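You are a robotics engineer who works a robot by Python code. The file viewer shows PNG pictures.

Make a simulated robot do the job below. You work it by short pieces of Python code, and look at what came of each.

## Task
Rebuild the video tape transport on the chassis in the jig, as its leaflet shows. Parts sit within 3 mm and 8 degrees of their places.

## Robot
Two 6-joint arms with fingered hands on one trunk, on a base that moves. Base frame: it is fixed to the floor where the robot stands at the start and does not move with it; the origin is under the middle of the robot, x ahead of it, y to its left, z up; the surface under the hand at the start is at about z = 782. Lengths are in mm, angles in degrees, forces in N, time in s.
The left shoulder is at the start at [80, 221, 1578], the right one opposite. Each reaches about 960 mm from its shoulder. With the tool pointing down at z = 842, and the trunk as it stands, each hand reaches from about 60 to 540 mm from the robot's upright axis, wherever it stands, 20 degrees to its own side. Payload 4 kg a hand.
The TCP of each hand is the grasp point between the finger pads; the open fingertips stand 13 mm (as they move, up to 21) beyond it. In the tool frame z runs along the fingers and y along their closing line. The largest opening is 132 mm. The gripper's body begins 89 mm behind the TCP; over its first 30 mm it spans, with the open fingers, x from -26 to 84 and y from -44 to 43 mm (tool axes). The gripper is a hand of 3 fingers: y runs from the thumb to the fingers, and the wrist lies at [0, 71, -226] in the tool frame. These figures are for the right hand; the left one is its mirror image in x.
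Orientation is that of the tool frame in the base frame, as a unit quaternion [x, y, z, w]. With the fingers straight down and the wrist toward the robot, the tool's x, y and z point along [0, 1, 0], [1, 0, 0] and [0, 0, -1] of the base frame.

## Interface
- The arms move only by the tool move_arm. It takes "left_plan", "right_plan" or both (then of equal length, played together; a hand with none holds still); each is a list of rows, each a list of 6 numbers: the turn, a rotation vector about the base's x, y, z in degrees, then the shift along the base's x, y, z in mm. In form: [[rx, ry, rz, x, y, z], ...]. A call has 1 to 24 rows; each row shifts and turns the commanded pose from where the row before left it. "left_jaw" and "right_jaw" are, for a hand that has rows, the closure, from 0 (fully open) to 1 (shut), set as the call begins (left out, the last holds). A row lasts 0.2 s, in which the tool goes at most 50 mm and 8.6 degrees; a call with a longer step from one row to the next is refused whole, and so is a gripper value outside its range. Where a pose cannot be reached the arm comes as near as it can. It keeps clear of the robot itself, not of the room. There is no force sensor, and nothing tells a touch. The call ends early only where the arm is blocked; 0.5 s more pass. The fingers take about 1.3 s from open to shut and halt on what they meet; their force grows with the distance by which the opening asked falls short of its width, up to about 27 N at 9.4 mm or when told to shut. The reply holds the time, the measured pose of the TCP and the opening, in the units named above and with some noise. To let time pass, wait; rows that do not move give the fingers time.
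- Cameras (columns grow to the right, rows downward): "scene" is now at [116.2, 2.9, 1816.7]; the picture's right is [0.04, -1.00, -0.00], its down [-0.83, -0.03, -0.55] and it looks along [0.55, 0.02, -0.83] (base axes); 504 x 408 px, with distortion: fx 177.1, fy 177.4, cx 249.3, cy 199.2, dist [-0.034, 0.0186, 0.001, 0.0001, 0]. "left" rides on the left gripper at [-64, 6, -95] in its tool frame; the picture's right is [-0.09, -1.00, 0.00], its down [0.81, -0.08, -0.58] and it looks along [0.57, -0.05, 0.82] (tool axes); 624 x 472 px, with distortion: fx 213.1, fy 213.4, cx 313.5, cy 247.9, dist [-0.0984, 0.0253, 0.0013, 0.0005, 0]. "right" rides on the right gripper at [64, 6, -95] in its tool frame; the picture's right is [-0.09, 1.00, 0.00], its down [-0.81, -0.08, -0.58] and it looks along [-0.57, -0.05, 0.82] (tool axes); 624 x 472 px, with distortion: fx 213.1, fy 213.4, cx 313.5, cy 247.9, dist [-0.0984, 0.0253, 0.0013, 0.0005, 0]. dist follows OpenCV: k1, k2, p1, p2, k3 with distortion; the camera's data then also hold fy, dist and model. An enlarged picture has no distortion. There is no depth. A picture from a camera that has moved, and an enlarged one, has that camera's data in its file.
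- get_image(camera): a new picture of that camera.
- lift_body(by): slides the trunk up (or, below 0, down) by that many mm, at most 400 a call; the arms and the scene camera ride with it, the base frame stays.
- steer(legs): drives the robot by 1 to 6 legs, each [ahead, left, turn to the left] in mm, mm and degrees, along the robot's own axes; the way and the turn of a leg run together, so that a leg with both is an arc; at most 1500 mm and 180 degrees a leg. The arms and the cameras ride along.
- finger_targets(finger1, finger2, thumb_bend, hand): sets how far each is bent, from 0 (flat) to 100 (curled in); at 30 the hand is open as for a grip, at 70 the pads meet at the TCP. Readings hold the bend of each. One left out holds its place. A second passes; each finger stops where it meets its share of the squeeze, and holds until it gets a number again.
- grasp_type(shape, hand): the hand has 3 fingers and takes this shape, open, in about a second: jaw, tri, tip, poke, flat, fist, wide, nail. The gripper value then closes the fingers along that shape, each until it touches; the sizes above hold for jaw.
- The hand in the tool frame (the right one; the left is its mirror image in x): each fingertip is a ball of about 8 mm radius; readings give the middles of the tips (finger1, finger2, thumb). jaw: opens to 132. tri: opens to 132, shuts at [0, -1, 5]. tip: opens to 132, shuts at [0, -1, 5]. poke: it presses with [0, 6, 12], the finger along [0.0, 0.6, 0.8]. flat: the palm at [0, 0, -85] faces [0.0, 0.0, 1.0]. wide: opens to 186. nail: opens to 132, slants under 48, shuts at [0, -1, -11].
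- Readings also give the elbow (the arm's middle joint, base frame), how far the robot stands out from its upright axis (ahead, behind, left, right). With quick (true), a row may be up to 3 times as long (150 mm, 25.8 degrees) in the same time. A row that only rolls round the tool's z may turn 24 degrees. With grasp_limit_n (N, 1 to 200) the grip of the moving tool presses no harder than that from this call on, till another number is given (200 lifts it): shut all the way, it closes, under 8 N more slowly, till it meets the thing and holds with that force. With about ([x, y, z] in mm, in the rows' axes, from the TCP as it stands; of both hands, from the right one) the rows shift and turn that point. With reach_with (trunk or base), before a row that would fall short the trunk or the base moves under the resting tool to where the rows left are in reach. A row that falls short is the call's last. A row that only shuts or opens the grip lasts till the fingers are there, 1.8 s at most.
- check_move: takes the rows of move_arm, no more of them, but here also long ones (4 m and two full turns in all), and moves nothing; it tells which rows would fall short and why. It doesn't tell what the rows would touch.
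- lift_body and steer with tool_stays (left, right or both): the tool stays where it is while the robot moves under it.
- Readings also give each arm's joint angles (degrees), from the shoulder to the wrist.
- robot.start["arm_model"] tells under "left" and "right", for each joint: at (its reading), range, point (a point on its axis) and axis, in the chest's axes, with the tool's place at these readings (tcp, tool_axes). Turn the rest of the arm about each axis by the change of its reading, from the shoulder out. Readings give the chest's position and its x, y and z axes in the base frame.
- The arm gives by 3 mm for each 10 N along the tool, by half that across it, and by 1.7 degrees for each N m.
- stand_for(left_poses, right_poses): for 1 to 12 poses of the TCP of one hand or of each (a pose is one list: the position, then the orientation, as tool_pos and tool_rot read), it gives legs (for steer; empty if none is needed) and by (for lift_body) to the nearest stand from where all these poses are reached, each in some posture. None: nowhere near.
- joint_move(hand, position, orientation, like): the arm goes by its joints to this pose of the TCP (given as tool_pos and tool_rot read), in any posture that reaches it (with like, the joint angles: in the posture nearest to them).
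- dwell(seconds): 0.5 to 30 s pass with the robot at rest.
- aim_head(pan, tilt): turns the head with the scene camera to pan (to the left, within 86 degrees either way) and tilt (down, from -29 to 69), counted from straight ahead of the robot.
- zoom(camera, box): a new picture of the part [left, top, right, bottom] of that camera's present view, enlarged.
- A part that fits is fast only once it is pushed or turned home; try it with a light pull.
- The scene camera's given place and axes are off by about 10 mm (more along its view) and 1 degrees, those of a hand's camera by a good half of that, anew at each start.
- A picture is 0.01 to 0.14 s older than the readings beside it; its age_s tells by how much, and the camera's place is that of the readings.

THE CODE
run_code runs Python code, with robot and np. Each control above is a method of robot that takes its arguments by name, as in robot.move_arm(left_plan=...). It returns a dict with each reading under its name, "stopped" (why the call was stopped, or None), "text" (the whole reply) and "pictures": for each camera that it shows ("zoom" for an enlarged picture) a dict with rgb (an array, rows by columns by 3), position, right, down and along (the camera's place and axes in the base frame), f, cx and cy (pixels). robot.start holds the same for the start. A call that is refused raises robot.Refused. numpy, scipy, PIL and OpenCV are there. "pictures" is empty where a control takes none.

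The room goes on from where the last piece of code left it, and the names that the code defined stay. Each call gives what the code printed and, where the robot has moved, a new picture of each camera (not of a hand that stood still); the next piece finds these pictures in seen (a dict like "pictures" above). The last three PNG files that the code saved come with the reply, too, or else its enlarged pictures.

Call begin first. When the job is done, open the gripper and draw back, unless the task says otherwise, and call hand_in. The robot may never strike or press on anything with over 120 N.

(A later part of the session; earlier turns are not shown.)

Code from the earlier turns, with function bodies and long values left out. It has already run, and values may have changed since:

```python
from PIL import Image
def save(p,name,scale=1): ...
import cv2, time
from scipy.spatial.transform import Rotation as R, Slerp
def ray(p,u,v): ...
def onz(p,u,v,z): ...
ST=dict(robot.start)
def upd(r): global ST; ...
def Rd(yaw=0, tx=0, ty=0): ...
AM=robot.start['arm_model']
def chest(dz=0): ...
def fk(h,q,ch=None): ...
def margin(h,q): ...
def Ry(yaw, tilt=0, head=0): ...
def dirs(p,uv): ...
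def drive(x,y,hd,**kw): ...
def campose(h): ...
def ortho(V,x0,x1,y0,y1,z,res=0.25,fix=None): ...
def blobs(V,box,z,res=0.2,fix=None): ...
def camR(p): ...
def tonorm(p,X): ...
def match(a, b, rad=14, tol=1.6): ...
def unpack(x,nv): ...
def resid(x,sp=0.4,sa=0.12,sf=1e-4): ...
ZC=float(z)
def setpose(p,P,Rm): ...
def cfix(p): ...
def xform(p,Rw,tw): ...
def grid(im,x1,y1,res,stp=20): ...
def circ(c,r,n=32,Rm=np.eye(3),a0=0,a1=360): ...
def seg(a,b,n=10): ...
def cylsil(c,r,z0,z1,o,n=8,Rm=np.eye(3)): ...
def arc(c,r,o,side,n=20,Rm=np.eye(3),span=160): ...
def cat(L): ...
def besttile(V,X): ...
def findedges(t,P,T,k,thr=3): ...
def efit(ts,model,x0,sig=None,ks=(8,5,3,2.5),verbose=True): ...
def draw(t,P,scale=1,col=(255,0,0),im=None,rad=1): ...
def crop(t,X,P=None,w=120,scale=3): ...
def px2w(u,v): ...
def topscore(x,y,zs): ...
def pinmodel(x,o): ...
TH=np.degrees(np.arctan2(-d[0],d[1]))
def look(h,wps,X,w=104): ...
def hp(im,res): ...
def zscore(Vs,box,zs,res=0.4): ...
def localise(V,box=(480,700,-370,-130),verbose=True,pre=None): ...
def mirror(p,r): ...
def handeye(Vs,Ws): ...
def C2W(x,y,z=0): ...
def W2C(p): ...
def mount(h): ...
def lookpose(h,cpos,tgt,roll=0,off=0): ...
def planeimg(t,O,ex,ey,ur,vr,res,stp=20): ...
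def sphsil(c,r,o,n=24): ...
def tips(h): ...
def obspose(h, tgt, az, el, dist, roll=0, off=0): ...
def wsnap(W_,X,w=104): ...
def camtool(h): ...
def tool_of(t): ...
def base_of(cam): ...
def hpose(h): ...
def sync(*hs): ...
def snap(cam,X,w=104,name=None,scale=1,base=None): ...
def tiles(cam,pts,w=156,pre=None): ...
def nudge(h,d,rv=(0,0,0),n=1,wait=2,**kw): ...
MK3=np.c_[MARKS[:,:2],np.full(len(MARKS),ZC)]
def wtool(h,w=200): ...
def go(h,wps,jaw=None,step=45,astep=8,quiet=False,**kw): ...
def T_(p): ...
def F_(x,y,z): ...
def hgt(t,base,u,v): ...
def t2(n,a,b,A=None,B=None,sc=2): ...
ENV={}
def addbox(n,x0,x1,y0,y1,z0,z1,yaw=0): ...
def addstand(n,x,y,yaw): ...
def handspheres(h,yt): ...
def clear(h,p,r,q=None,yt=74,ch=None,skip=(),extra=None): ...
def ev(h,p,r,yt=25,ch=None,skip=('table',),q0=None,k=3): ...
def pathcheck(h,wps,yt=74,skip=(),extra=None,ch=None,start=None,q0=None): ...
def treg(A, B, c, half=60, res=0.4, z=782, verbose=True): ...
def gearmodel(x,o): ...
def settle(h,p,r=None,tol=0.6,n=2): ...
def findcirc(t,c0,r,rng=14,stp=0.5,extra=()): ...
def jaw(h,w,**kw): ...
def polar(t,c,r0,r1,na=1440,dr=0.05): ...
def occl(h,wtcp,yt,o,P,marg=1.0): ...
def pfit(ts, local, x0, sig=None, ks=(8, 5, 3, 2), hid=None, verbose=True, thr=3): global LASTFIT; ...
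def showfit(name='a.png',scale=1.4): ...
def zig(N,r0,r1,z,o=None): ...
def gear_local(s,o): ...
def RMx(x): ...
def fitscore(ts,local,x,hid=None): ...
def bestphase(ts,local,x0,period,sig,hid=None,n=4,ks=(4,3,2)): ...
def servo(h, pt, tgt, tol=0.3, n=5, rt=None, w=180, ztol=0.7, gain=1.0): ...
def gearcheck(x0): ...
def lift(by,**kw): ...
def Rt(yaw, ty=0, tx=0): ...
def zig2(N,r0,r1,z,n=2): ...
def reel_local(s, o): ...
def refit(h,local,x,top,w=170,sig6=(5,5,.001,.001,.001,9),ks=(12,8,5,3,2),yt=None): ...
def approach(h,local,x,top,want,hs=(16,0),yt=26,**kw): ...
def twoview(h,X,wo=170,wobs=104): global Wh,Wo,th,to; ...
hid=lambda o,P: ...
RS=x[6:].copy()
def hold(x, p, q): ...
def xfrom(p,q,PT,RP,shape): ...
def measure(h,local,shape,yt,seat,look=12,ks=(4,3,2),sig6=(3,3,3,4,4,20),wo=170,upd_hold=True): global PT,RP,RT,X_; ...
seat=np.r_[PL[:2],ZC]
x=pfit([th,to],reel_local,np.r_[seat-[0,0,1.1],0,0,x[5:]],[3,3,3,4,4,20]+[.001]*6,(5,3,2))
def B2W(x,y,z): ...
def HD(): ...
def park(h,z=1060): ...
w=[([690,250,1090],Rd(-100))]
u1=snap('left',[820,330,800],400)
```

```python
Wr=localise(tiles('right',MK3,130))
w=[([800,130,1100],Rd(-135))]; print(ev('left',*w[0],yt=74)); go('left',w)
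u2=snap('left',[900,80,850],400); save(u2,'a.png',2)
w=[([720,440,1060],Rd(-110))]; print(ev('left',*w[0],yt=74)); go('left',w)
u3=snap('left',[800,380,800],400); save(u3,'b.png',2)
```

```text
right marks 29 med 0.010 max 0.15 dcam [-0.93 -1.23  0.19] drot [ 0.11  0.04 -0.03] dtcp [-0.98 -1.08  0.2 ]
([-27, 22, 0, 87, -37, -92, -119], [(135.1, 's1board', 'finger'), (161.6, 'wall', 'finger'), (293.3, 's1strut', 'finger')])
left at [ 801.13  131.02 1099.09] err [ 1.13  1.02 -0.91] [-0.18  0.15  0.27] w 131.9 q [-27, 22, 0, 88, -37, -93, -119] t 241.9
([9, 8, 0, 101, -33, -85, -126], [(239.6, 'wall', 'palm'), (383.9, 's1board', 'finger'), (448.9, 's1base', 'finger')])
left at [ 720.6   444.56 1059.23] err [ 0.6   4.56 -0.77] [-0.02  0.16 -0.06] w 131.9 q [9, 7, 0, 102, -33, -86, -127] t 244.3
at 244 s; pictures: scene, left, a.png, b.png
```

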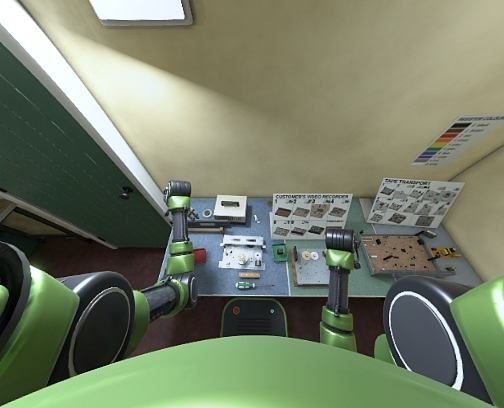

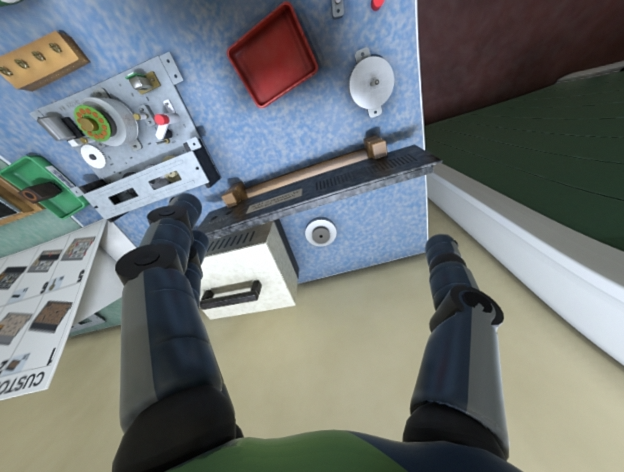

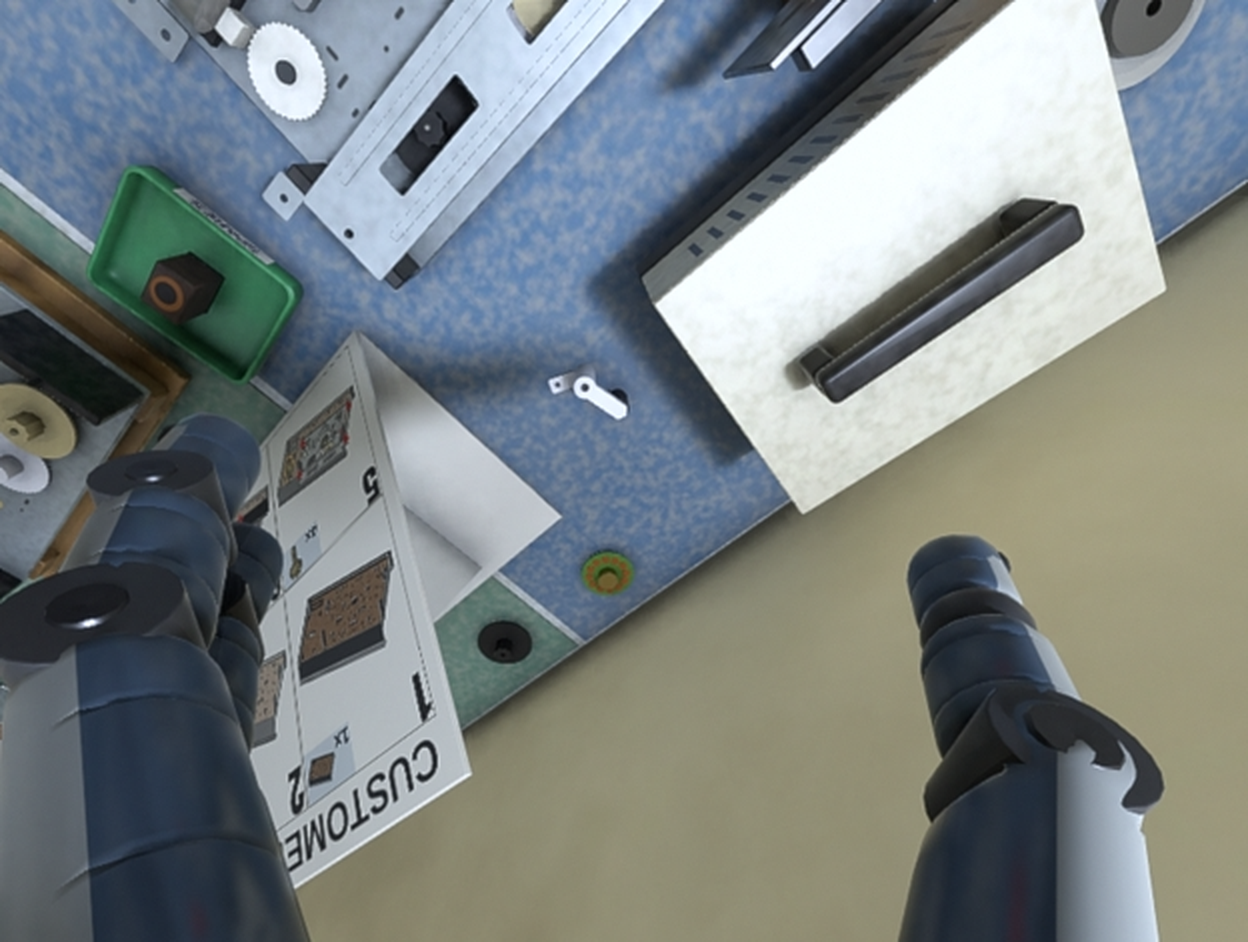

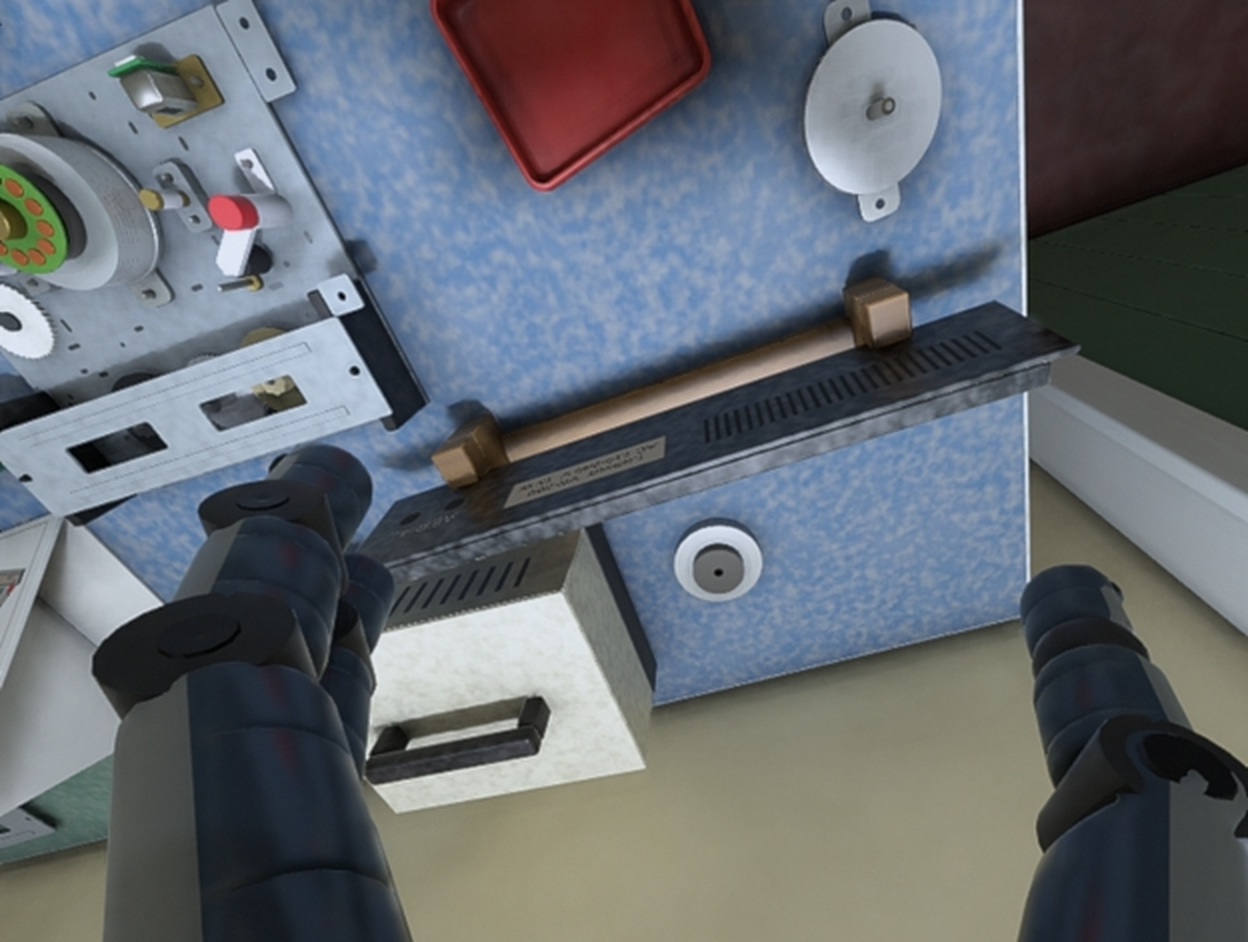

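```python
t2('box FR top',(356,564),(657,305),u1,u2); t2('box BR top',(396,731),(803,514),u1,u2); t2('box BL top',(655,715),(1166,289),u1,u2); t2('box FL top',(671,540),(563,592),u1,u3)
t2('handle R',(435,695),(835,402),u1,u2); t2('handle L',(607,682),(1083,232),u1,u2)
t2('panel L top',(1210,403),(1081,349),u1,u3); t2('panel L top2',(1175,428),(1048,386),u1,u3); t2('panel R top',(485,497),(775,69),u1,u2); t2('panel L low',(1070,348),(997,302),u1,u3)
t2('rack L',(1005,348),(888,320),u1,u3); t2('rack R',(574,412),(455,466),u1,u3)
t2('plate hole L',(521,302),(355,370),u1,u3); t2('plate hole R',(140,346),(348,233),u1,u2); t2('ear L',(541,232),(342,296),u1,u3); t2('cap ref',(472,134),(226,211),u1,u3)
PU=t2('upper drum',(732,544),(718,572),u1,u3); PD=t2('lower drum top',(1077,169),(888,105),u1,u3); PA=t2('pinch arm',(292,542),(584,387),u1,u2); PS=t2('stator',(241,675),(607,580),u1,u2)
PK=onz(u2,505/2,641/2,790); print('black',PK,T_(PK))
print('stand1 corners',T_(onz(u2,357/2,332/2,785)),T_(onz(u2,561/2,517/2,785)))
o,d=ray(u2,471/2,775/2)
for z in (1040,1050,1060): print(T_(onz(u2,471/2,775/2,z)))
print('wall',T_(onz(u2,584/2,643/2,782)),T_(onz(u3,1028/2,617/2,782)),'door frame',T_(onz(u3,1030/2,440/2,400)))
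```

```text
box FR top [817.5  160.49 888.69] C [205.16 390.71 888.69] [0.28, 0.28]
box BR top [962.31 161.55 893.82] C [349.71 381.86 893.82] [0.72, 0.72]
box BL top [960.24 349.82 893.54] C [360.52 569.82 893.54] [0.15, 0.15]
box FL top [812.04 346.88 893.35] C [212.47 577.03 893.35] [0.16, 0.16]
handle R [895.03 201.56 925.77] C [285.32 426.37 925.77] [0.91, 0.91]
handle L [893.17 308.61 925.26] C [290.79 533.3  925.26] [1.14, 1.14]
panel L top [746.5  594.95 906.11] C [164.05 829.   906.11] [0.08, 0.08]
panel L top2 [756.99 581.86 909.13] C [173.62 815.23 909.13] [0.03, 0.03]
panel R top [773.72 243.18 899.99] C [167.14 476.2  899.99] [1.49, 1.49]
panel L low [744.39 599.31 813.76] C [162.24 833.49 813.76] [0.18, 0.18]
rack L [732.19 536.59 842.69] C [145.79 771.76 842.69] [0.24, 0.24]
rack R [750.1  296.99 839.7 ] C [147.26 531.49 839.7 ] [1.3, 1.3]
plate hole L [689.88 268.38 832.94] C [ 85.22 507.07 832.94] [0.1, 0.1]
plate hole R [696.81  50.03 830.99] C [ 77.19 288.76 830.99] [0.51, 0.51]
ear L [657.59 280.4  830.5 ] C [ 53.83 521.28 830.5 ] [0.15, 0.15]
cap ref [613.78 248.41 829.31] C [  7.94 492.36 829.31] [0.12, 0.12]
upper drum [874.77 420.17 805.56] C [280.06 645.85 805.56] [0.32, 0.32]
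lower drum top [650.44 544.71 832.65] C [ 64.78 785.46 832.65] [0.06, 0.06]
pinch arm [846.57  91.62 807.32] C [229.45 320.01 807.32] [0.38, 0.38]
stator [984.88   4.81 798.54] C [361.5  223.94 798.54] [0.21, 0.21]
black [ 985.6  -112.52  790.  ] [354.19 106.83 790.  ]
stand1 corners [106.95 230.72 785.  ] [298.19 231.77 785.  ]
[ 263.29  223.47 1040.  ]
[ 255.36  234.96 1050.  ]
[ 247.43  246.46 1060.  ]
wall [409.94 152.77 782.  ] [409.91 860.41 782.  ] door frame [ 460.78 1028.08  400.  ]
at 244 s; pictures: none, as the robot has not moved
```

```python
addbox('box',203,362,381,579,782,896); addbox('handle',278,298,418,542,894,932)
addbox('panel',158,178,472,837,800,912); addbox('rackR',133,197,518,545,782,846); addbox('rackL',133,197,758,786,782,846)
addbox('other',-70,118,268,530,782,842); addbox('rtray',-45,55,615,745,782,803); addbox('wall',410,500,-1500,980,0,2500); addbox('doorframe',385,500,980,2000,0,2500)
addbox('pinch',212,256,298,338,782,810); addbox('stator',339,384,201,247,782,801); addbox('udrum',248,312,614,678,782,807); addbox('ldrum',20,110,752,818,782,835)
addbox('block',-125,-95,290,410,782,800); addbox('driver',-165,-135,215,430,782,812)
def armspheres(h,q,ch=None):
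    _,_,J=fk(h,q,ch); s=np.linspace(0,1,9)[:,None]
    return np.vstack([J[5]+(J[3]-J[5])*s,J[3]+(J[1]-J[3])*s]),np.r_[[50,42,40,40,40,44,48,56,68],np.full(9,68)]
q=ST['left_joint angles']; P,rad=armspheres('left',q); p,r=hpose('left'); L=handspheres('left',74)
t=snap('scene',P[3],150)
im=draw(t,cat([sphsil(c,r_,t['position'],30) for c,r_ in zip(P[:9],rad[:9])])[0],2); Image.fromarray(im).save('a.png')
c=lookpose('right',[560,-80,1200],P[2],40); print(ev('right',*c,yt=20))
```

```text
([9, -15, 0, 133, 49, -93, -130], [(287.9, 's1board', 'finger'), (317.5, 'pegL', 'camera'), (318.4, 'wL', 'camera')])
at 244 s; pictures: a.png
```

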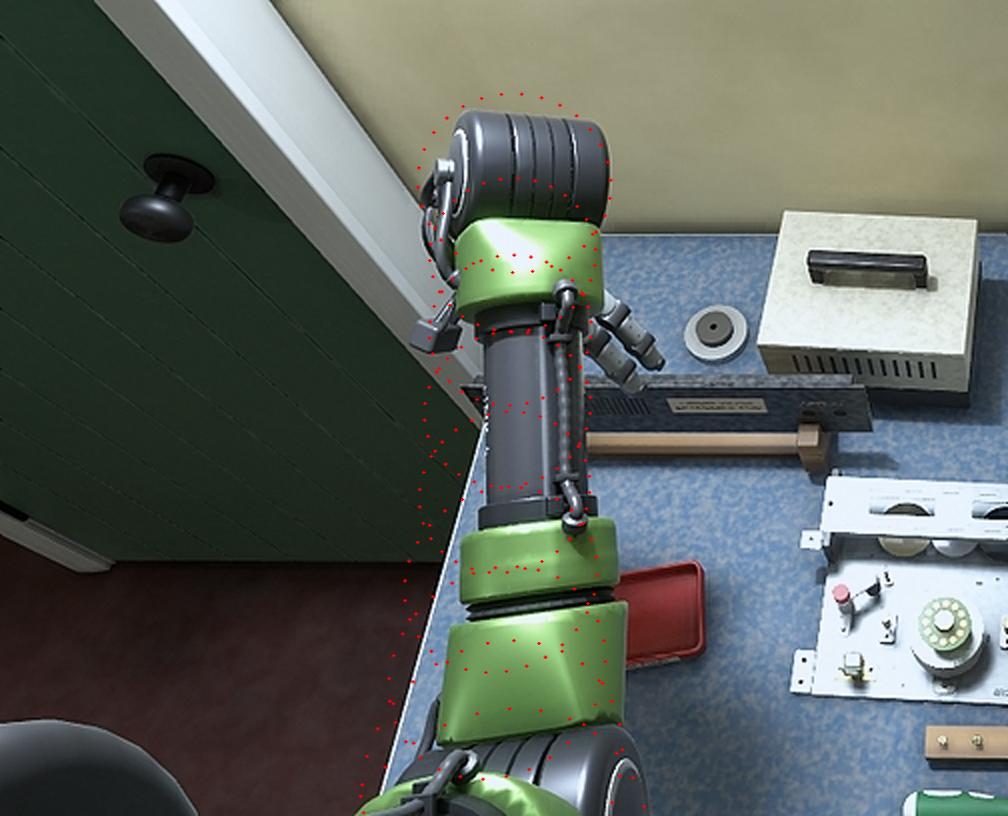

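```python
def rotm(ax,a):
    ax=np.array(ax,float); ax/=np.linalg.norm(ax); K=np.array([[0,-ax[2],ax[1]],[ax[2],0,-ax[0]],[-ax[1],ax[0],0]]); a=np.radians(a)
    return np.eye(3)+np.sin(a)*K+(1-np.cos(a))*K@K
mL=AM['left']; _p=np.array(mL['point']); _at=mL['at']
_L1=np.linalg.norm(_p[3]-_p[1]); _L2=np.linalg.norm(_p[5]-_p[3]); _a1=np.degrees(np.arctan2(*(_p[3]-_p[1])[[2,0]])); _a2=np.degrees(np.arctan2(*(_p[5]-_p[3])[[2,0]]))
_T0=np.array(mL['tool_axes']).T; WRT=_T0.T@(_p[5]-np.array(mL['tcp'])); _f=-np.array(mL['axis'][4]); _af=np.degrees(np.arctan2(_f[2],_f[0])); _j7=np.array(mL['axis'][6])
def aik(h,p,r,ch=None):
    c,A=ch or chest(); pc=A.T@(np.array(p,float)-c); Rc=A.T@r.as_matrix()
    if h=='right': M_=np.diag([1,-1,1.]); pc=M_@pc; Rc=M_@Rc@np.diag([-1,1,1.])
    w=pc+Rc@WRT-_p[1]; q1=np.degrees(np.arctan2(w[1],w[0])); D_=np.linalg.norm(w)
    if D_>_L1+_L2-0.5 or D_<abs(_L1-_L2)+1: return []
    el=np.degrees(np.arctan2(w[2],np.hypot(*w[:2]))); b1=np.degrees(np.arccos((_L1**2+D_**2-_L2**2)/(2*_L1*D_))); b2=np.degrees(np.arccos((_L2**2+D_**2-_L1**2)/(2*_L2*D_)))
    d2=el-b1-_a1; d4=el+b2-_a2-d2
    R3=rotm([0,0,1],q1)@rotm([0,-1,0],d2+d4); Rw=R3.T@Rc@_T0.T; a5=np.array(mL['axis'][4]); v=Rw@_j7
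    an0=np.degrees(np.arccos(a5@_j7/np.linalg.norm(a5)/np.linalg.norm(_j7))); an=np.degrees(np.arccos(np.clip(a5@v/np.linalg.norm(a5)/np.linalg.norm(v),-1,1))); out=[]
    for sg in(-1,1):
        d6=sg*an+an0; u=rotm([0,-1,0],d6)@_j7; up=u-a5*(a5@u); vp=v-a5*(a5@v); d5=np.degrees(np.arctan2(a5@np.cross(up,vp),up@vp))
        R7=(rotm(a5,d5)@rotm([0,-1,0],d6)).T@Rw; e=np.array([0,1,0.]); e2=R7@e; d7=np.degrees(np.arctan2(_j7@np.cross(e,e2),e@e2))
        q=np.array([q1,_at[1]+d2,0,_at[3]+d4,d5,_at[5]+d6,d7]); out.append(q)
    return out
def ik(h,p,r,ch=None,q0=None,n=0):
    s=[q for q in aik(h,p,r,ch) if margin(h,q)>0]
    if q0 is not None: s=[q for q in s if np.sign(q[5])==np.sign(q0[5]) or abs(q0[5])<8]
    return s
for h in('left','right'): print(aik(h,*hpose(h)),ST[h+'_joint angles'])
def armspheres(h,q,ch=None):
    _,_,J=fk(h,q,ch); f=J[4]-J[5]; f/=np.linalg.norm(f); g=J[6]-J[5]; a6=np.cross(f,g); a6/=np.linalg.norm(a6)+1e-9
    s=np.array([50,85,120,155,190,225,260,300.]); P=np.vstack([J[5]+12*a6,J[5]-12*a6,J[5]+f*s[:,None],J[3]+(J[1]-J[3])*np.linspace(0,1,7)[:,None]])
    return P,np.r_[44,44,43,40,33,33,35,45,49,53,np.full(7,68)]
_HS={}
def clear(h,p,r,q=None,yt=74,ch=None,skip=(),extra=None):
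    if (h,yt) not in _HS: _HS[h,yt]=handspheres(h,yt)[:45]
    L=_HS[h,yt]
    if extra is not None: L=np.vstack([L,extra])
    P=np.array(p)+r.apply(L[:,:3]); rad=L[:,3]; names=['finger']*36+['palm']*4+['camera']*3+['flange']*2+['load']*(len(L)-45)
    if q is not None:
        A_,r_=armspheres(h,q,ch); P=np.vstack([P,A_]); rad=np.r_[rad,r_]; names+=['wrist']*2+['fore']*8+['upper']*7
    ns=[n for n in ENV if n not in skip]; C_=np.array([ENV[n][0] for n in ns]); Rm=np.array([ENV[n][1] for n in ns]); hs=np.array([ENV[n][2] for n in ns])
    d=np.abs(np.einsum('bpi,bij->bpj',P[None]-C_[:,None],Rm))-hs[:,None]; d=np.linalg.norm(np.maximum(d,0),axis=2)+np.minimum(d.max(2),0)-rad
    i=d.argmin(1); return sorted((round(float(d[k,i[k]]),1),ns[k],names[i[k]]) for k in range(len(ns)))
def stand(xc,yc,hd,z):
    # chest pose for a base at C-frame (xc,yc), heading hd relative to the bench, chest height z
    Rb=R.from_euler('z',TH+hd,degrees=True); return F_(xc,yc,z)+Rb.apply([5,0,0]),Rb.as_matrix()
def search(h,P,yaws,tys,txs,stands,yt=22,skip=('table',),top=10,mg=6):
    out=[]
    for yaw in yaws:
        for ty in tys:
            for tx in txs:
                r=Rt(yaw,ty,tx); c0=clear(h,P,r,None,yt,None,skip)[0]
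                if c0[0]<3: continue
                for st in stands:
                    ch=stand(*st)
                    for q in aik(h,P,r,ch):
                        if q[5]>0 or margin(h,q)<mg or q[3]<18: continue
                        c=clear(h,P,r,q,yt,ch,skip); out.append((c[0][0],yaw,ty,tx,st,np.round(q).astype(int).tolist(),c[:3]))
    out.sort(key=lambda o:-o[0]); return out
PKg=np.r_[PK[:2],806]
t=time.time()
stL=[(x,y,hd,z) for x in(-300,-240) for y in(330,430) for hd in(0,-25) for z in(1250,1350,1450)]
o=search('left',PKg,range(60,150,15),(-6,0,6),(0,8),stL)+search('left',PKg,range(-120,-50,15),(-6,0,6),(0,),stL)
o.sort(key=lambda o:-o[0])
for k in o[:8]: print(k)
print(time.time()-t)
```

```text
[array([   8.85,    7.85,    0.  ,  100.42,  -32.92,  -85.16, -126.71]), array([  8.85,   7.85,   0.  , 100.42, 147.08,  85.17,  53.29])] [8.9, 7.4, 0.0, 101.5, -32.8, -85.6, -127.1]
[array([  10.07,  -21.76,    0.  ,  129.81,  -33.71,  -86.25, -124.64]), array([ 10.07, -21.76,   0.  , 129.81, 146.29,  86.26,  55.36])] [10.5, -22.5, 0.0, 130.5, -33.6, -85.7, -124.7]
(-31.1, -120, 0, 0, (-300, 330, -25, 1250), [-20, 45, 0, 55, -41, -104, -88], [(-31.1, 's1board', 'fore'), (-16.1, 's1strut', 'wrist'), (5.0, 'wall', 'palm')])
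(-32.1, -120, 0, 0, (-240, 430, -25, 1250), [-30, 55, 0, 34, -38, -103, -74], [(-32.1, 's1board', 'fore'), (-15.6, 's1strut', 'wrist'), (5.0, 'wall', 'palm')])
(-32.6, -105, 6, 0, (-240, 430, -25, 1250), [-30, 54, 0, 36, -37, -109, -58], [(-32.6, 's1board', 'fore'), (-18.0, 's1strut', 'wrist'), (20.5, 'wall', 'palm')])
(-34.3, -105, 0, 0, (-240, 330, -25, 1350), [-23, 40, 0, 46, -36, -106, -65], [(-34.3, 's1board', 'fore'), (-9.6, 's1strut', 'wrist'), (8.8, 'wall', 'palm')])
(-34.7, -120, 6, 0, (-240, 330, 0, 1250), [-47, 54, 0, 37, -40, -95, -77], [(-34.7, 's1board', 'fore'), (-9.2, 's1strut', 'wrist'), (15.3, 'wall', 'palm')])
(-34.9, -120, 0, 0, (-240, 330, -25, 1350), [-24, 36, 0, 54, -39, -100, -78], [(-34.9, 's1board', 'fore'), (-15.7, 's1strut', 'wrist'), (5.0, 'wall', 'palm')])
(-37.2, -105, 6, 0, (-300, 330, -25, 1350), [-20, 47, 0, 34, -38, -95, -60], [(-37.2, 's1board', 'fore'), (-18.0, 's1strut', 'wrist'), (20.5, 'wall', 'palm')])
(-37.6, -120, 6, 0, (-240, 330, -25, 1350), [-25, 31, 0, 62, -40, -98, -76], [(-37.6, 's1board', 'fore'), (-8.9, 's1strut', 'wrist'), (15.3, 'wall', 'palm')])
0.12732219696044922
at 244 s; pictures: none, as the robot has not moved
```

```python
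def base_ok(xc,yc,hd,m=40):
    Rb=R.from_euler('z',hd,degrees=True).inv()
    legs=np.array([[x,y,0] for y in(775,-815) for x in np.linspace(-150,380,12)])
    d=np.abs(Rb.apply(legs-[xc,yc,0])[:,:2])-[290-90,250-90]; d=np.linalg.norm(np.maximum(d,0),axis=1)-90-15
    col=Rb.inv().apply([[-70,115,0],[-70,-115,0]])+[xc,yc,0]
    return d.min()>m and col[:,0].max()<-205-m
def search(h,P,yaws,tys,txs,stands,yt=22,skip=('table',),mg=6,flip=(-1,1),hand_min=3,off=(0,0,0),extra=None):
    out=[]; chs=[(st,stand(*st)) for st in stands if base_ok(*st[:3])]
    for yaw in yaws:
        for ty in tys:
            for tx in txs:
                r=Rt(yaw,ty,tx); p=np.array(P)-r.apply(off); c0=clear(h,p,r,None,yt,None,skip,extra)[0]
                if c0[0]<hand_min: continue
                for st,ch in chs:
                    for q in aik(h,p,r,ch):
                        if np.sign(q[5]) not in flip or margin(h,q)<mg or q[3]<18: continue
                        c=clear(h,p,r,q,yt,ch,skip,extra); out.append((c[0][0],h,yaw,ty,tx,st,np.round(q).astype(int).tolist(),c[:3])); break
    out.sort(key=lambda o:-o[0]); return out
t=time.time()
sts=[(x,y,hd,z) for x in(-300,-240,-190) for y in(0,200,330,430) for hd in(20,0,-25) for z in(1200,1300,1400,1500,1580)]
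for h in('left','right'):
    o=search(h,PKg,range(-180,180,15),(-10,-5,0,5,10),(-10,0,10),sts)
    for k in o[:8]: print(k)
print(time.time()-t)
```

```text
(2.4, 'left', 45, -10, -10, (-240, 430, -25, 1200), [-21, 42, 0, 69, 31, -102, 93], [(2.4, 's1board', 'fore'), (5.9, 'wall', 'wrist'), (7.6, 'box', 'fore')])
(2.2, 'left', -75, 5, -10, (-190, 0, 0, 1580), [-18, 32, 0, 19, -31, -66, -43], [(2.2, 's1board', 'fore'), (17.0, 's1strut', 'wrist'), (18.7, 'wall', 'wrist')])
(2.1, 'left', 45, -10, -10, (-190, 0, 0, 1580), [-8, 28, 0, 25, 30, -71, 31], [(2.1, 's1board', 'fore'), (9.7, 'wall', 'camera'), (27.4, 's1base', 'finger')])
(0.4, 'left', -75, 0, -10, (-240, 0, -25, 1580), [13, 20, 0, 40, -28, -75, -56], [(0.4, 's1board', 'fore'), (1.2, 'wall', 'wrist'), (32.4, 's1strut', 'wrist')])
(-0.2, 'left', -45, 5, -10, (-240, 0, -25, 1580), [13, 20, 0, 40, -21, -83, -28], [(-0.2, 's1board', 'fore'), (2.5, 'wall', 'wrist'), (14.1, 's1strut', 'camera')])
(-0.2, 'left', 30, -10, -10, (-240, 0, -25, 1580), [24, 19, 0, 41, 21, -85, 17], [(-0.2, 's1board', 'fore'), (0.2, 'wall', 'wrist'), (24.1, 's1base', 'finger')])
(-1.1, 'left', 30, -10, -10, (-190, 200, 0, 1500), [-29, 36, 0, 27, 30, -77, 41], [(-1.1, 'wall', 'wrist'), (2.0, 's1board', 'fore'), (24.1, 's1base', 'finger')])
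(-2.0, 'left', 30, -10, -10, (-300, 200, -25, 1500), [2, 35, 0, 29, 29, -81, 37], [(-2.0, 's1board', 'fore'), (0.0, 'wall', 'wrist'), (24.1, 's1base', 'finger')])
(6.8, 'right', 90, 0, -10, (-190, 430, 0, 1580), [9, 30, 0, 23, -37, -57, -73], [(6.8, 'wall', 'wrist'), (8.9, 's1board', 'fore'), (27.0, 's1strut', 'palm')])
(6.2, 'right', 60, -5, -10, (-190, 430, 0, 1580), [8, 29, 0, 25, -31, -67, -47], [(6.2, 's1board', 'fore'), (9.1, 'wall', 'wrist'), (23.8, 's1strut', 'palm')])
(5.2, 'right', 90, 0, -10, (-190, 330, 0, 1580), [-3, 28, 0, 27, -34, -64, -65], [(5.2, 'wall', 'wrist'), (5.7, 's1board', 'fore'), (27.0, 's1strut', 'palm')])
(4.6, 'right', -30, 10, -10, (-190, 330, 0, 1580), [6, 31, 0, 20, 22, -76, 14], [(4.6, 'wall', 'wrist'), (9.1, 's1board', 'fore'), (21.7, 's1strut', 'wrist')])
(4.1, 'right', 60, -5, -10, (-190, 330, 0, 1580), [-4, 27, 0, 28, -27, -73, -38], [(4.1, 's1board', 'fore'), (7.4, 'wall', 'wrist'), (23.8, 's1strut', 'palm')])
(3.9, 'right', 90, 0, -10, (-240, 200, 20, 1580), [5, 25, 0, 32, -30, -70, -58], [(3.9, 'wall', 'wrist'), (4.0, 's1board', 'fore'), (27.0, 's1strut', 'palm')])
(3.0, 'right', 60, -5, -10, (-240, 200, 20, 1580), [4, 25, 0, 31, -23, -79, -30], [(3.0, 's1board', 'fore'), (6.0, 'wall', 'wrist'), (23.8, 's1strut', 'palm')])
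(2.6, 'right', 60, -5, -10, (-240, 0, 20, 1500), [-16, 39, 0, 23, -14, -89, -15], [(2.6, 's1board', 'fore'), (3.2, 'wall', 'wrist'), (23.8, 's1strut', 'palm')])
17.665653944015503
at 244 s; pictures: none, as the robot has not moved
```

```python
sts=[(x,y,hd,z) for x in(-300,-240,-190) for y in(200,330,430) for hd in(20,0,-25) for z in(1200,1300,1400,1500,1580)]
for tx in (-15,-20,-30):
  for h in('left','right'):
    o=search(h,PKg,list(range(15,135,15))+list(range(-120,-30,15)),(-10,-5,0,5,10),(tx,),sts)
    for k in o[:2]: print(k)
for f_,t_ in ((70,60),(75,55),(80,50),(85,45),(90,40),(100,35),(60,75),(50,85),(40,100)):
    upd(robot.finger_targets(finger1=f_,finger2=f_,thumb_bend=t_,hand='right')); print(f_,t_,ST['right_bend'],ST['right_fingertips'])
upd(robot.grasp_type(shape='jaw',hand='right'))
```

```text
(1.5, 'left', 15, -5, -15, (-190, 200, 0, 1500), [-32, 41, 0, 19, 21, -77, 34], [(1.5, 'wall', 'wrist'), (8.1, 's1board', 'fore'), (19.9, 's1base', 'finger')])
(1.4, 'left', 15, -10, -15, (-240, 430, -25, 1400), [-21, 51, 0, 19, 26, -78, 46], [(1.4, 's1board', 'fore'), (2.8, 'wall', 'wrist'), (19.7, 's1base', 'finger')])
(9.4, 'right', 90, 0, -15, (-190, 430, 0, 1580), [11, 30, 0, 23, -31, -54, -79], [(9.4, 'wall', 'wrist'), (9.8, 's1board', 'fore'), (20.4, 's1strut', 'palm')])
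(8.2, 'right', 15, -10, -15, (-190, 430, 0, 1580), [7, 30, 0, 22, -16, -75, -8], [(8.2, 's1board', 'fore'), (8.8, 'wall', 'wrist'), (19.7, 's1base', 'finger')])
(2.2, 'left', -75, 0, -20, (-190, 200, 0, 1500), [-33, 40, 0, 21, -15, -76, -40], [(2.2, 's1board', 'fore'), (6.0, 'wall', 'wrist'), (27.0, 'stator', 'finger')])
(-0.9, 'left', -60, 0, -20, (-190, 200, 0, 1500), [-33, 39, 0, 23, -10, -80, -27], [(-0.9, 's1board', 'fore'), (8.9, 'wall', 'wrist'), (33.3, 's1base', 'finger')])
(11.8, 'right', 90, 0, -20, (-190, 430, 0, 1580), [14, 33, 0, 19, -26, -51, -83], [(11.8, 'wall', 'wrist'), (12.4, 's1board', 'fore'), (15.2, 's1strut', 'palm')])
(7.2, 'right', 15, 5, -20, (-190, 430, 0, 1580), [15, 31, 0, 21, -5, -73, -26], [(7.2, 's1board', 'fore'), (13.5, 'wall', 'finger'), (17.5, 's1base', 'finger')])
(3.6, 'left', -75, 0, -30, (-240, 200, -25, 1580), [-2, 30, 0, 23, -9, -59, -47], [(3.6, 's1board', 'fore'), (15.4, 'wall', 'wrist'), (18.4, 'stator', 'finger')])
(0.0, 'left', -90, 0, -30, (-240, 330, -25, 1500), [-13, 40, 0, 21, -9, -67, -52], [(0.0, 'wall', 'wrist'), (6.1, 's1board', 'fore'), (17.4, 'stator', 'finger')])
(-10.7, 'right', -45, -5, -30, (-240, 200, 20, 1580), [2, 22, 0, 36, 8, -67, 65], [(-10.7, 's1board', 'fore'), (3.3, 'wall', 'camera'), (19.1, 's1base', 'finger')])
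(-10.8, 'right', 75, 10, -30, (-240, 330, 0, 1500), [7, 36, 0, 27, -8, -75, -78], [(-10.8, 'wall', 'wrist'), (2.9, 's1board', 'fore'), (7.8, 's1strut', 'palm')])
70 60 [70.0, 70.0, 60.0] [[11.4, 8.8, 5.4], [-12.0, 7.9, 5.3], [-0.4, -26.0, 3.7]]
75 55 [74.0, 74.0, 55.0] [[12.5, -0.4, -0.1], [-12.5, -0.4, 0.4], [-0.4, -34.1, 3.7]]
80 50 [80.0, 80.0, 50.0] [[11.5, -8.7, -8.4], [-12.2, -7.9, -8.1], [0.1, -41.7, 3.3]]
85 45 [85.0, 85.0, 45.0] [[11.4, -13.4, -16.3], [-11.9, -13.5, -15.2], [0.4, -51.1, 4.0]]
90 40 [90.0, 90.0, 40.0] [[11.7, -19.5, -26.3], [-12.0, -19.3, -26.4], [0.7, -58.4, 3.8]]
100 35 [97.0, 97.0, 35.0] [[11.7, -23.5, -37.2], [-12.3, -24.0, -36.8], [-0.4, -67.8, 4.2]]
60 75 [83.0, 83.0, 64.0] [[12.3, -7.6, -18.1], [-11.2, -7.8, -18.0], [0.3, -20.6, 4.7]]
50 85 [74.0, 74.0, 78.0] [[11.5, 6.7, -9.3], [-11.8, 7.0, -7.5], [-0.3, 2.8, -2.4]]
40 100 [64.0, 61.0, 84.0] [[11.9, 23.9, -7.4], [-11.9, 26.7, -4.0], [-0.6, 18.4, -11.1]]
at 257 s; pictures: scene, right
```

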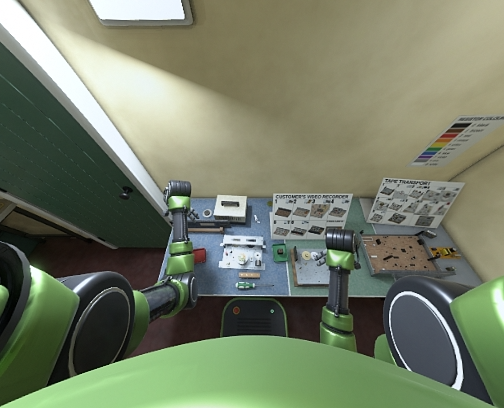

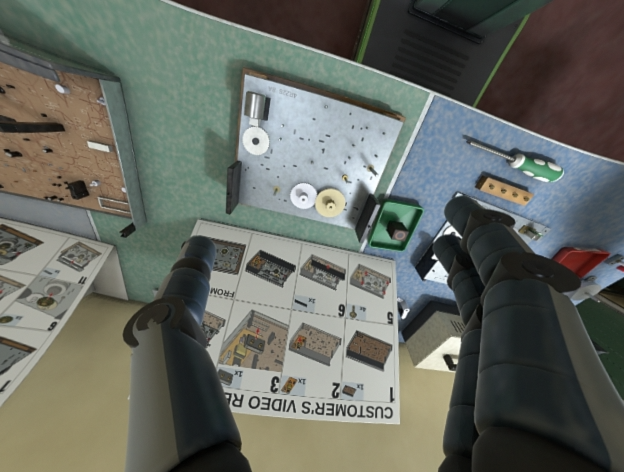

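```python
sts=[(x,y,hd,z) for x in(-300,-240,-190) for y in(200,330,430) for hd in(20,0,-20,-40) for z in(1200,1300,1400,1500,1580)]
for tx in (10,20,30):
  for h in('left','right'):
    o=search(h,PKg+[0,0,2],list(range(45,135,15)),(-10,-5,0,5,10),(tx,),sts)
    for k in o[:2]: print(k)
print('lean about the closing axis')
for ty in (25,40,55):
  for h in('left','right'):
    o=search(h,PKg+[0,0,8],list(range(130,240,15))+list(range(-50,60,15)),(ty,-ty),(-15,0,15),sts)
    for k in o[:2]: print(k)
```

```text
(-5.6, 'right', 105, 5, 10, (-240, 330, 20, 1580), [11, 29, 0, 20, -57, -66, -62], [(-5.6, 's1board', 'fore'), (4.9, 'wall', 'palm'), (32.9, 's1base', 'finger')])
(-8.2, 'right', 90, 0, 10, (-190, 200, 0, 1500), [-27, 35, 0, 26, -41, -92, -49], [(-8.2, 's1board', 'fore'), (-3.4, 'wall', 'wrist'), (38.1, 's1base', 'finger')])
(-18.8, 'right', 90, 0, 20, (-240, 200, 20, 1500), [-7, 34, 0, 24, -48, -96, -47], [(-18.8, 's1board', 'fore'), (-6.1, 'wall', 'wrist'), (36.6, 'stator', 'finger')])
(-19.4, 'right', 75, -10, 20, (-190, 430, 0, 1400), [-5, 16, 0, 71, -59, -103, -67], [(-19.4, 's1board', 'fore'), (-1.7, 'wall', 'wrist'), (33.9, 'stator', 'finger')])
(-13.1, 'left', 120, -10, 30, (-240, 330, -20, 1500), [-18, 15, 0, 48, 106, -20, 56], [(-13.1, 's1board', 'wrist'), (9.9, 'wall', 'camera'), (20.6, 's1base', 'finger')])
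(-13.4, 'left', 120, -10, 30, (-240, 200, 0, 1500), [-23, 19, 0, 43, 97, -33, 58], [(-13.4, 's1board', 'wrist'), (9.9, 'wall', 'camera'), (20.6, 's1base', 'finger')])
(1.8, 'right', 90, -10, 30, (-300, 430, 0, 1400), [-8, 35, 0, 34, -70, -88, -59], [(1.8, 's1board', 'fore'), (28.1, 'stator', 'finger'), (29.0, 'wall', 'palm')])
(1.0, 'right', 90, -5, 30, (-300, 430, 0, 1400), [-7, 44, 0, 19, -69, -88, -57], [(1.0, 's1board', 'fore'), (11.4, 'wall', 'wrist'), (28.5, 'stator', 'finger')])
lean about the closing axis
(9.1, 'left', 55, -25, 0, (-190, 430, 0, 1200), [-45, 41, 0, 68, 38, -82, 90], [(9.1, 'panel', 'fore'), (9.1, 's1board', 'fore'), (13.1, 'box', 'fore')])
(6.9, 'left', 40, -25, 0, (-300, 430, -40, 1400), [5, 30, 0, 53, 46, -80, 55], [(6.9, 'wall', 'wrist'), (10.6, 's1board', 'fore'), (35.1, 's1base', 'finger')])
(-4.3, 'right', 10, -25, -15, (-240, 330, 20, 1580), [13, 24, 0, 31, -20, -83, 18], [(-4.3, 's1board', 'fore'), (6.7, 'wall', 'wrist'), (25.5, 's1base', 'finger')])
(-11.2, 'right', 10, -25, -15, (-300, 200, 20, 1500), [0, 37, 0, 25, -14, -93, 26], [(-11.2, 's1board', 'fore'), (5.1, 'wall', 'wrist'), (25.5, 's1base', 'finger')])
(17.1, 'left', 55, -40, 15, (-300, 200, 20, 1200), [-33, 46, 0, 49, 66, -90, 52], [(17.1, 'wall', 'finger'), (31.3, 'stator', 'finger'), (38.8, 's1board', 'fore')])
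(17.1, 'left', 55, -40, 15, (-300, 200, 0, 1300), [-14, 29, 0, 62, 66, -88, 48], [(17.1, 'wall', 'finger'), (31.3, 'stator', 'finger'), (38.4, 's1board', 'fore')])
(4.3, 'right', 55, -40, 15, (-300, 430, 0, 1400), [-8, 33, 0, 37, -61, -99, -21], [(4.3, 's1board', 'fore'), (17.1, 'wall', 'finger'), (31.3, 'stator', 'finger')])
(3.9, 'right', 55, -40, 15, (-300, 430, -20, 1300), [-28, 50, 0, 24, -61, -100, -24], [(3.9, 's1board', 'fore'), (17.1, 'wall', 'finger'), (31.3, 'stator', 'finger')])
(18.6, 'left', 55, -55, 15, (-300, 200, 20, 1300), [-32, 46, 0, 26, 77, -78, 17], [(18.6, 'wall', 'finger'), (25.2, 'stator', 'finger'), (25.8, 'box', 'wrist')])
(18.6, 'left', 55, -55, 15, (-300, 200, 0, 1300), [-12, 24, 0, 64, 74, -82, 33], [(18.6, 'wall', 'finger'), (21.2, 'box', 'fore'), (25.2, 'stator', 'finger')])
(6.9, 'right', 40, -55, 0, (-300, 430, 0, 1300), [-10, 24, 0, 67, -63, -108, -17], [(6.9, 's1base', 'camera'), (11.6, 's1board', 'fore'), (17.0, 'wall', 'finger')])
(6.9, 'right', 40, -55, 0, (-300, 430, 0, 1400), [-10, 30, 0, 39, -59, -97, 2], [(6.9, 's1base', 'camera'), (10.5, 's1board', 'fore'), (17.0, 'wall', 'finger')])
at 257 s; pictures: none, as the robot has not moved
```

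```python
from scipy.optimize import differential_evolution
def base_margin(xc,yc,hd):
    Rb=rotm([0,0,1],hd); legs=np.array([[x,y,0] for y in(775,-815) for x in np.linspace(-150,380,8)])
    d=np.abs(((legs-[xc,yc,0])@Rb)[:,:2])-[200,160]; d=np.linalg.norm(np.maximum(d,0),axis=1)-105
    col=np.array([[-70,115,0],[-70,-115,0]])@Rb.T+[xc,yc,0]
    return min(d.min(),-205-col[:,0].max())
def optgrasp(h,P,tmax,yawr=(-180,180),yt=22,skip=('table',),off=(0,0,0),extra=None,flip=-1,zr=(1250,1585),xr=(-420,-170),yr=(-600,480),hdr=(-35,35),seed=0,tyr=None,txr=None,cap=40,it=45):
    def f(v,show=False):
        yaw,ty,tx,xc,yc,hd,z=v; r=Rt(yaw,ty,tx); p=np.array(P)-r.apply(off); ch=stand(xc,yc,hd,z)
        pen=max(0,np.hypot(ty,tx)-tmax)*8+max(0,45-base_margin(xc,yc,hd))*2+0.15*np.hypot(ty,tx)+0.02*abs(hd)
        qs=aik(h,p,r,ch)
        if not qs: return 300+abs(np.linalg.norm(p-ch[0])-600)*0.2+pen
        q=qs[0 if flip<0 else 1]; pen+=max(0,8-margin(h,q))*4+max(0,20-q[3])*4+max(0,20-abs(q[5]))*2
        c=clear(h,p,r,q,yt,ch,skip,extra)
        if show: print(h,'yaw,ty,tx',np.round(v[:3],1),'stand',np.round(v[3:]),'q',np.round(q).astype(int).tolist(),c[:4])
        return -min(c[0][0],cap)-0.15*min(c[1][0],cap)+pen
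    s=differential_evolution(f,[yawr,tyr or(-tmax,tmax),txr or(-tmax,tmax),xr,yr,hdr,zr],seed=seed,maxiter=it,popsize=12,tol=0,polish=False); f(s.x,True); return s.x
t=time.time()
for nm,P,sk in (('reel',F_(354,107,806),('table',)),('reel170',F_(348,170,806),('table',)),('stator',F_(361.5,224,802),('table','stator'))):
    print(nm)
    for h in('left','right'): optgrasp(h,P,9,skip=sk,yr=(-100,480))
print(time.time()-t)
```

```text
reel
left yaw,ty,tx [-95.7  -0.8  -8.9] stand [-259.  223.  -31. 1533.] q [-4, 36, 0, 21, -29, -75, -53] [(5.9, 's1board', 'fore'), (6.0, 'wall', 'wrist'), (22.9, 's1strut', 'wrist'), (35.1, 's1base', 'finger')]
right yaw,ty,tx [84.4 -2.1 -8.8] stand [-298.  182.   34. 1583.] q [22, 31, 0, 21, -32, -67, -50] [(8.0, 's1board', 'fore'), (8.5, 'wall', 'wrist'), (24.9, 's1strut', 'palm'), (41.9, 's1base', 'finger')]
reel170
left yaw,ty,tx [52.4 -4.3 -7.8] stand [-238.  365.    2. 1259.] q [-37, 48, 0, 49, 33, -95, 86] [(-2.2, 'stator', 'finger'), (-1.9, 'wall', 'wrist'), (4.7, 's1board', 'fore'), (26.3, 's1base', 'finger')]
right yaw,ty,tx [92.   1.3  2.6] stand [-383.  477.   34. 1263.] q [43, 30, 0, 79, -43, -100, -109] [(-4.2, 'stator', 'finger'), (4.4, 's1board', 'fore'), (6.2, 'wall', 'wrist'), (31.8, 's1base', 'finger')]
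stator
left yaw,ty,tx [147.   -2.6   8.5] stand [-206.   39.    0. 1572.] q [2, 13, 0, 47, 58, -32, 96] [(-0.7, 'wall', 'camera'), (2.0, 's1board', 'wrist'), (22.6, 's1base', 'finger'), (71.9, 'pinch', 'finger')]
right yaw,ty,tx [93.9 -8.4  3.3] stand [-298.  465.   -2. 1250.] q [-9, 30, 0, 78, -45, -102, -93] [(24.7, 'wall', 'palm'), (25.8, 's1board', 'fore'), (29.2, 'other', 'fore'), (44.8, 's1base', 'finger')]
50.779439210891724
at 257 s; pictures: none, as the robot has not moved
```

```python
def hookspheres(h):
    L=handspheres(h,74)[:45].copy(); k=0
    for x in(12,-12):
        pts=[[x,-22,-35],[x,-2,-22],[x,28,-33],[x,29,-88]]; rs=[8.7,10,11.5,11]
        for a,b,ra,rb in zip(pts[:-1],pts[1:],rs[:-1],rs[1:]):
            for s in np.linspace(0,1,4): L[k]=np.r_[np.array(a)+(np.array(b)-a)*s,ra+(rb-ra)*s]; k+=1
    return L
for h in('left','right'): _HS[h,'hook']=hookspheres(h)
t=time.time()
for tm in (14,20):
    v=optgrasp('right',F_(354,89,800),tm,yawr=(70,120),yt='hook',off=(0,-75,4),skip=('table','stator'),yr=(200,480),zr=(1200,1450),hdr=(-15,15),it=35,cap=30)
    r=Rt(*v[:3]); print(clear('right',F_(354,89,800)-r.apply([0,-75,4]),r,None,'hook',skip=('stator',))[:3], (F_(354,89,800)+r.apply(_HS['right','hook'][:24,:3]-[0,-75,4]))[:,2].min()-11)
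print(time.time()-t)
```

```text
right yaw,ty,tx [93.8 -3.4 13.2] stand [-417.  459.   15. 1265.] q [13, 43, 0, 48, -53, -90, -88] [(13.3, 's1board', 'fore'), (21.3, 'wall', 'palm'), (38.0, 's1base', 'finger'), (73.6, 's1strut', 'finger')]
[(8.3, 'table', 'finger'), (21.3, 'wall', 'palm'), (38.0, 's1base', 'finger')] 796.8586473371805
right yaw,ty,tx [95.9 -3.8 19.6] stand [-407.  449.   12. 1311.] q [7, 45, 0, 33, -60, -84, -75] [(25.2, 's1board', 'fore'), (25.6, 'wall', 'palm'), (29.1, 's1base', 'finger'), (50.4, 'box', 'wrist')]
[(5.9, 'table', 'finger'), (25.6, 'wall', 'palm'), (29.1, 's1base', 'finger')] 788.1457413328861
13.879709720611572
at 257 s; pictures: none, as the robot has not moved
```

```python
def optpose(h,P,st,tmax,yawr,yt=22,skip=('table',),off=(0,0,0),extra=None,cap=30,flip=-1,wt=0.3,it=20,show=True):
    ch=stand(*st) if st is not None else chest()
    def f(v,show=False):
        yaw,ty,tx=v; r=Rt(yaw,ty,tx); p=np.array(P)-r.apply(off); pen=max(0,np.hypot(ty,tx)-tmax)*8+wt*np.hypot(ty,tx); qs=aik(h,p,r,ch)
        if not qs:
            if show: print('  unreachable')
            return 300+pen
        q=qs[0 if flip<0 else 1]; pen+=max(0,8-margin(h,q))*4+max(0,20-q[3])*4; c=clear(h,p,r,q,yt,ch,skip,extra)
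        if show: print(' ',h,np.round(v,1),'q',np.round(q).astype(int).tolist(),c[:3])
        return -min(c[0][0],cap)-0.15*min(c[1][0],cap)+pen
    s=differential_evolution(f,[yawr,(-tmax,tmax),(-tmax,tmax)],seed=0,maxiter=it,popsize=10,tol=0,polish=False); f(s.x,show); return s.x
for st in ((-360,460,5,1280),(-380,460,8,1290),(-340,450,0,1300)):
    print(st,base_margin(*st[:3]))
    optpose('right',F_(361.5,224,802),st,9,(70,125),skip=('table','stator'))
    optpose('right',F_(354,89,800),st,20,(70,125),yt='hook',off=(0,-75,4),skip=('table','stator'))
    optpose('right',F_(345,235,805),st,6,(70,125),skip=('table','stator'))
```

```text
(-360, 460, 5, 1280) 35.36902122292912
  right [94.  -8.4  3.2] q [-1, 36, 0, 64, -44, -95, -87] [(24.8, 'wall', 'palm'), (25.0, 's1board', 'fore'), (44.8, 's1base', 'finger')]
  right [97.1 -2.5 19.8] q [0, 37, 0, 53, -60, -90, -87] [(24.9, 's1board', 'fore'), (24.9, 'wall', 'palm'), (27.5, 's1base', 'finger')]
  right [93.8 -2.9  1.8] q [-1, 37, 0, 63, -43, -100, -90] [(30.0, 's1board', 'fore'), (30.0, 'wall', 'palm'), (34.7, 's1base', 'finger')]
(-380, 460, 8, 1290) 34.67335413856799
  right [94.2 -8.3  3.5] q [3, 37, 0, 60, -44, -92, -86] [(24.6, 'wall', 'palm'), (26.7, 's1board', 'fore'), (44.7, 's1base', 'finger')]
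  right [97.4 -2.8 19.8] q [3, 39, 0, 48, -60, -88, -85] [(26.0, 's1board', 'fore'), (26.1, 'wall', 'palm'), (26.7, 's1base', 'finger')]
  right [93.8 -2.9  1.6] q [2, 38, 0, 59, -42, -97, -89] [(30.0, 's1board', 'fore'), (30.0, 'wall', 'palm'), (34.7, 's1base', 'finger')]
(-340, 450, 0, 1300) 60.0
  right [94.  -8.1  4. ] q [-8, 36, 0, 60, -45, -94, -83] [(24.1, 'wall', 'palm'), (24.8, 's1board', 'fore'), (44.7, 's1base', 'finger')]
  right [96.7 -1.4 19.9] q [-7, 39, 0, 45, -60, -90, -82] [(22.0, 's1board', 'fore'), (22.2, 'wall', 'palm'), (28.5, 's1base', 'finger')]
  right [94.  -2.9  2.7] q [-8, 37, 0, 60, -43, -98, -87] [(30.0, 's1board', 'fore'), (30.0, 'wall', 'palm'), (34.4, 's1base', 'finger')]
at 257 s; pictures: none, as the robot has not moved
```

```python
def parkhi(h):
    s=1 if h=='left' else -1; return (B2W(420,s*300,ST['chest position'][2]-280),Ry(HD()-s*105,40,HD()))
def driveC(xc,yc,hd):
    p=F_(xc,yc,0); return drive(p[0],p[1],TH+hd)
sync()
for h in('left','right'):
    w=[parkhi(h)]; print(ev(h,*w[0]),pathcheck(h,w))
go('left',[parkhi('left')]); go('right',[parkhi('right')])
driveC(-385,440,6); print(T_(np.r_[ST['robot x, y, heading'][:2],0]))
lift(1285-ST['chest position'][2])
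```

```text
None [((148.7, 'panel', 'finger'), -1)]
None [((200.6, 'pegR', 'finger'), -1)]
left at [ 645.03  396.9  1238.46] err [ 25.7   13.32 -60.24] [-0.14  9.55 -1.95] w 131.9 q [6, -10, 0, 147, -33, -90, -116] t 259.5
right at [ 611.32 -232.12 1176.11] err [ -45.69  -16.88 -121.89] [-2.46 20.6   2.82] w 131.5 q [9, -21, 0, 147, -32, -87, -119] t 260.6
base [219.5, 171.1, 10.0] t 262.7 L [605.1, 549.0, 1239.5] R [641.1, -78.2, 1175.5]
[-390.71  442.2     0.  ]
chest [219.8, 171.7, 1286.1] L [605.54 550.63 946.24] R [641.48 -76.02 883.76]
at 267 s; pictures: scene, right, left
```

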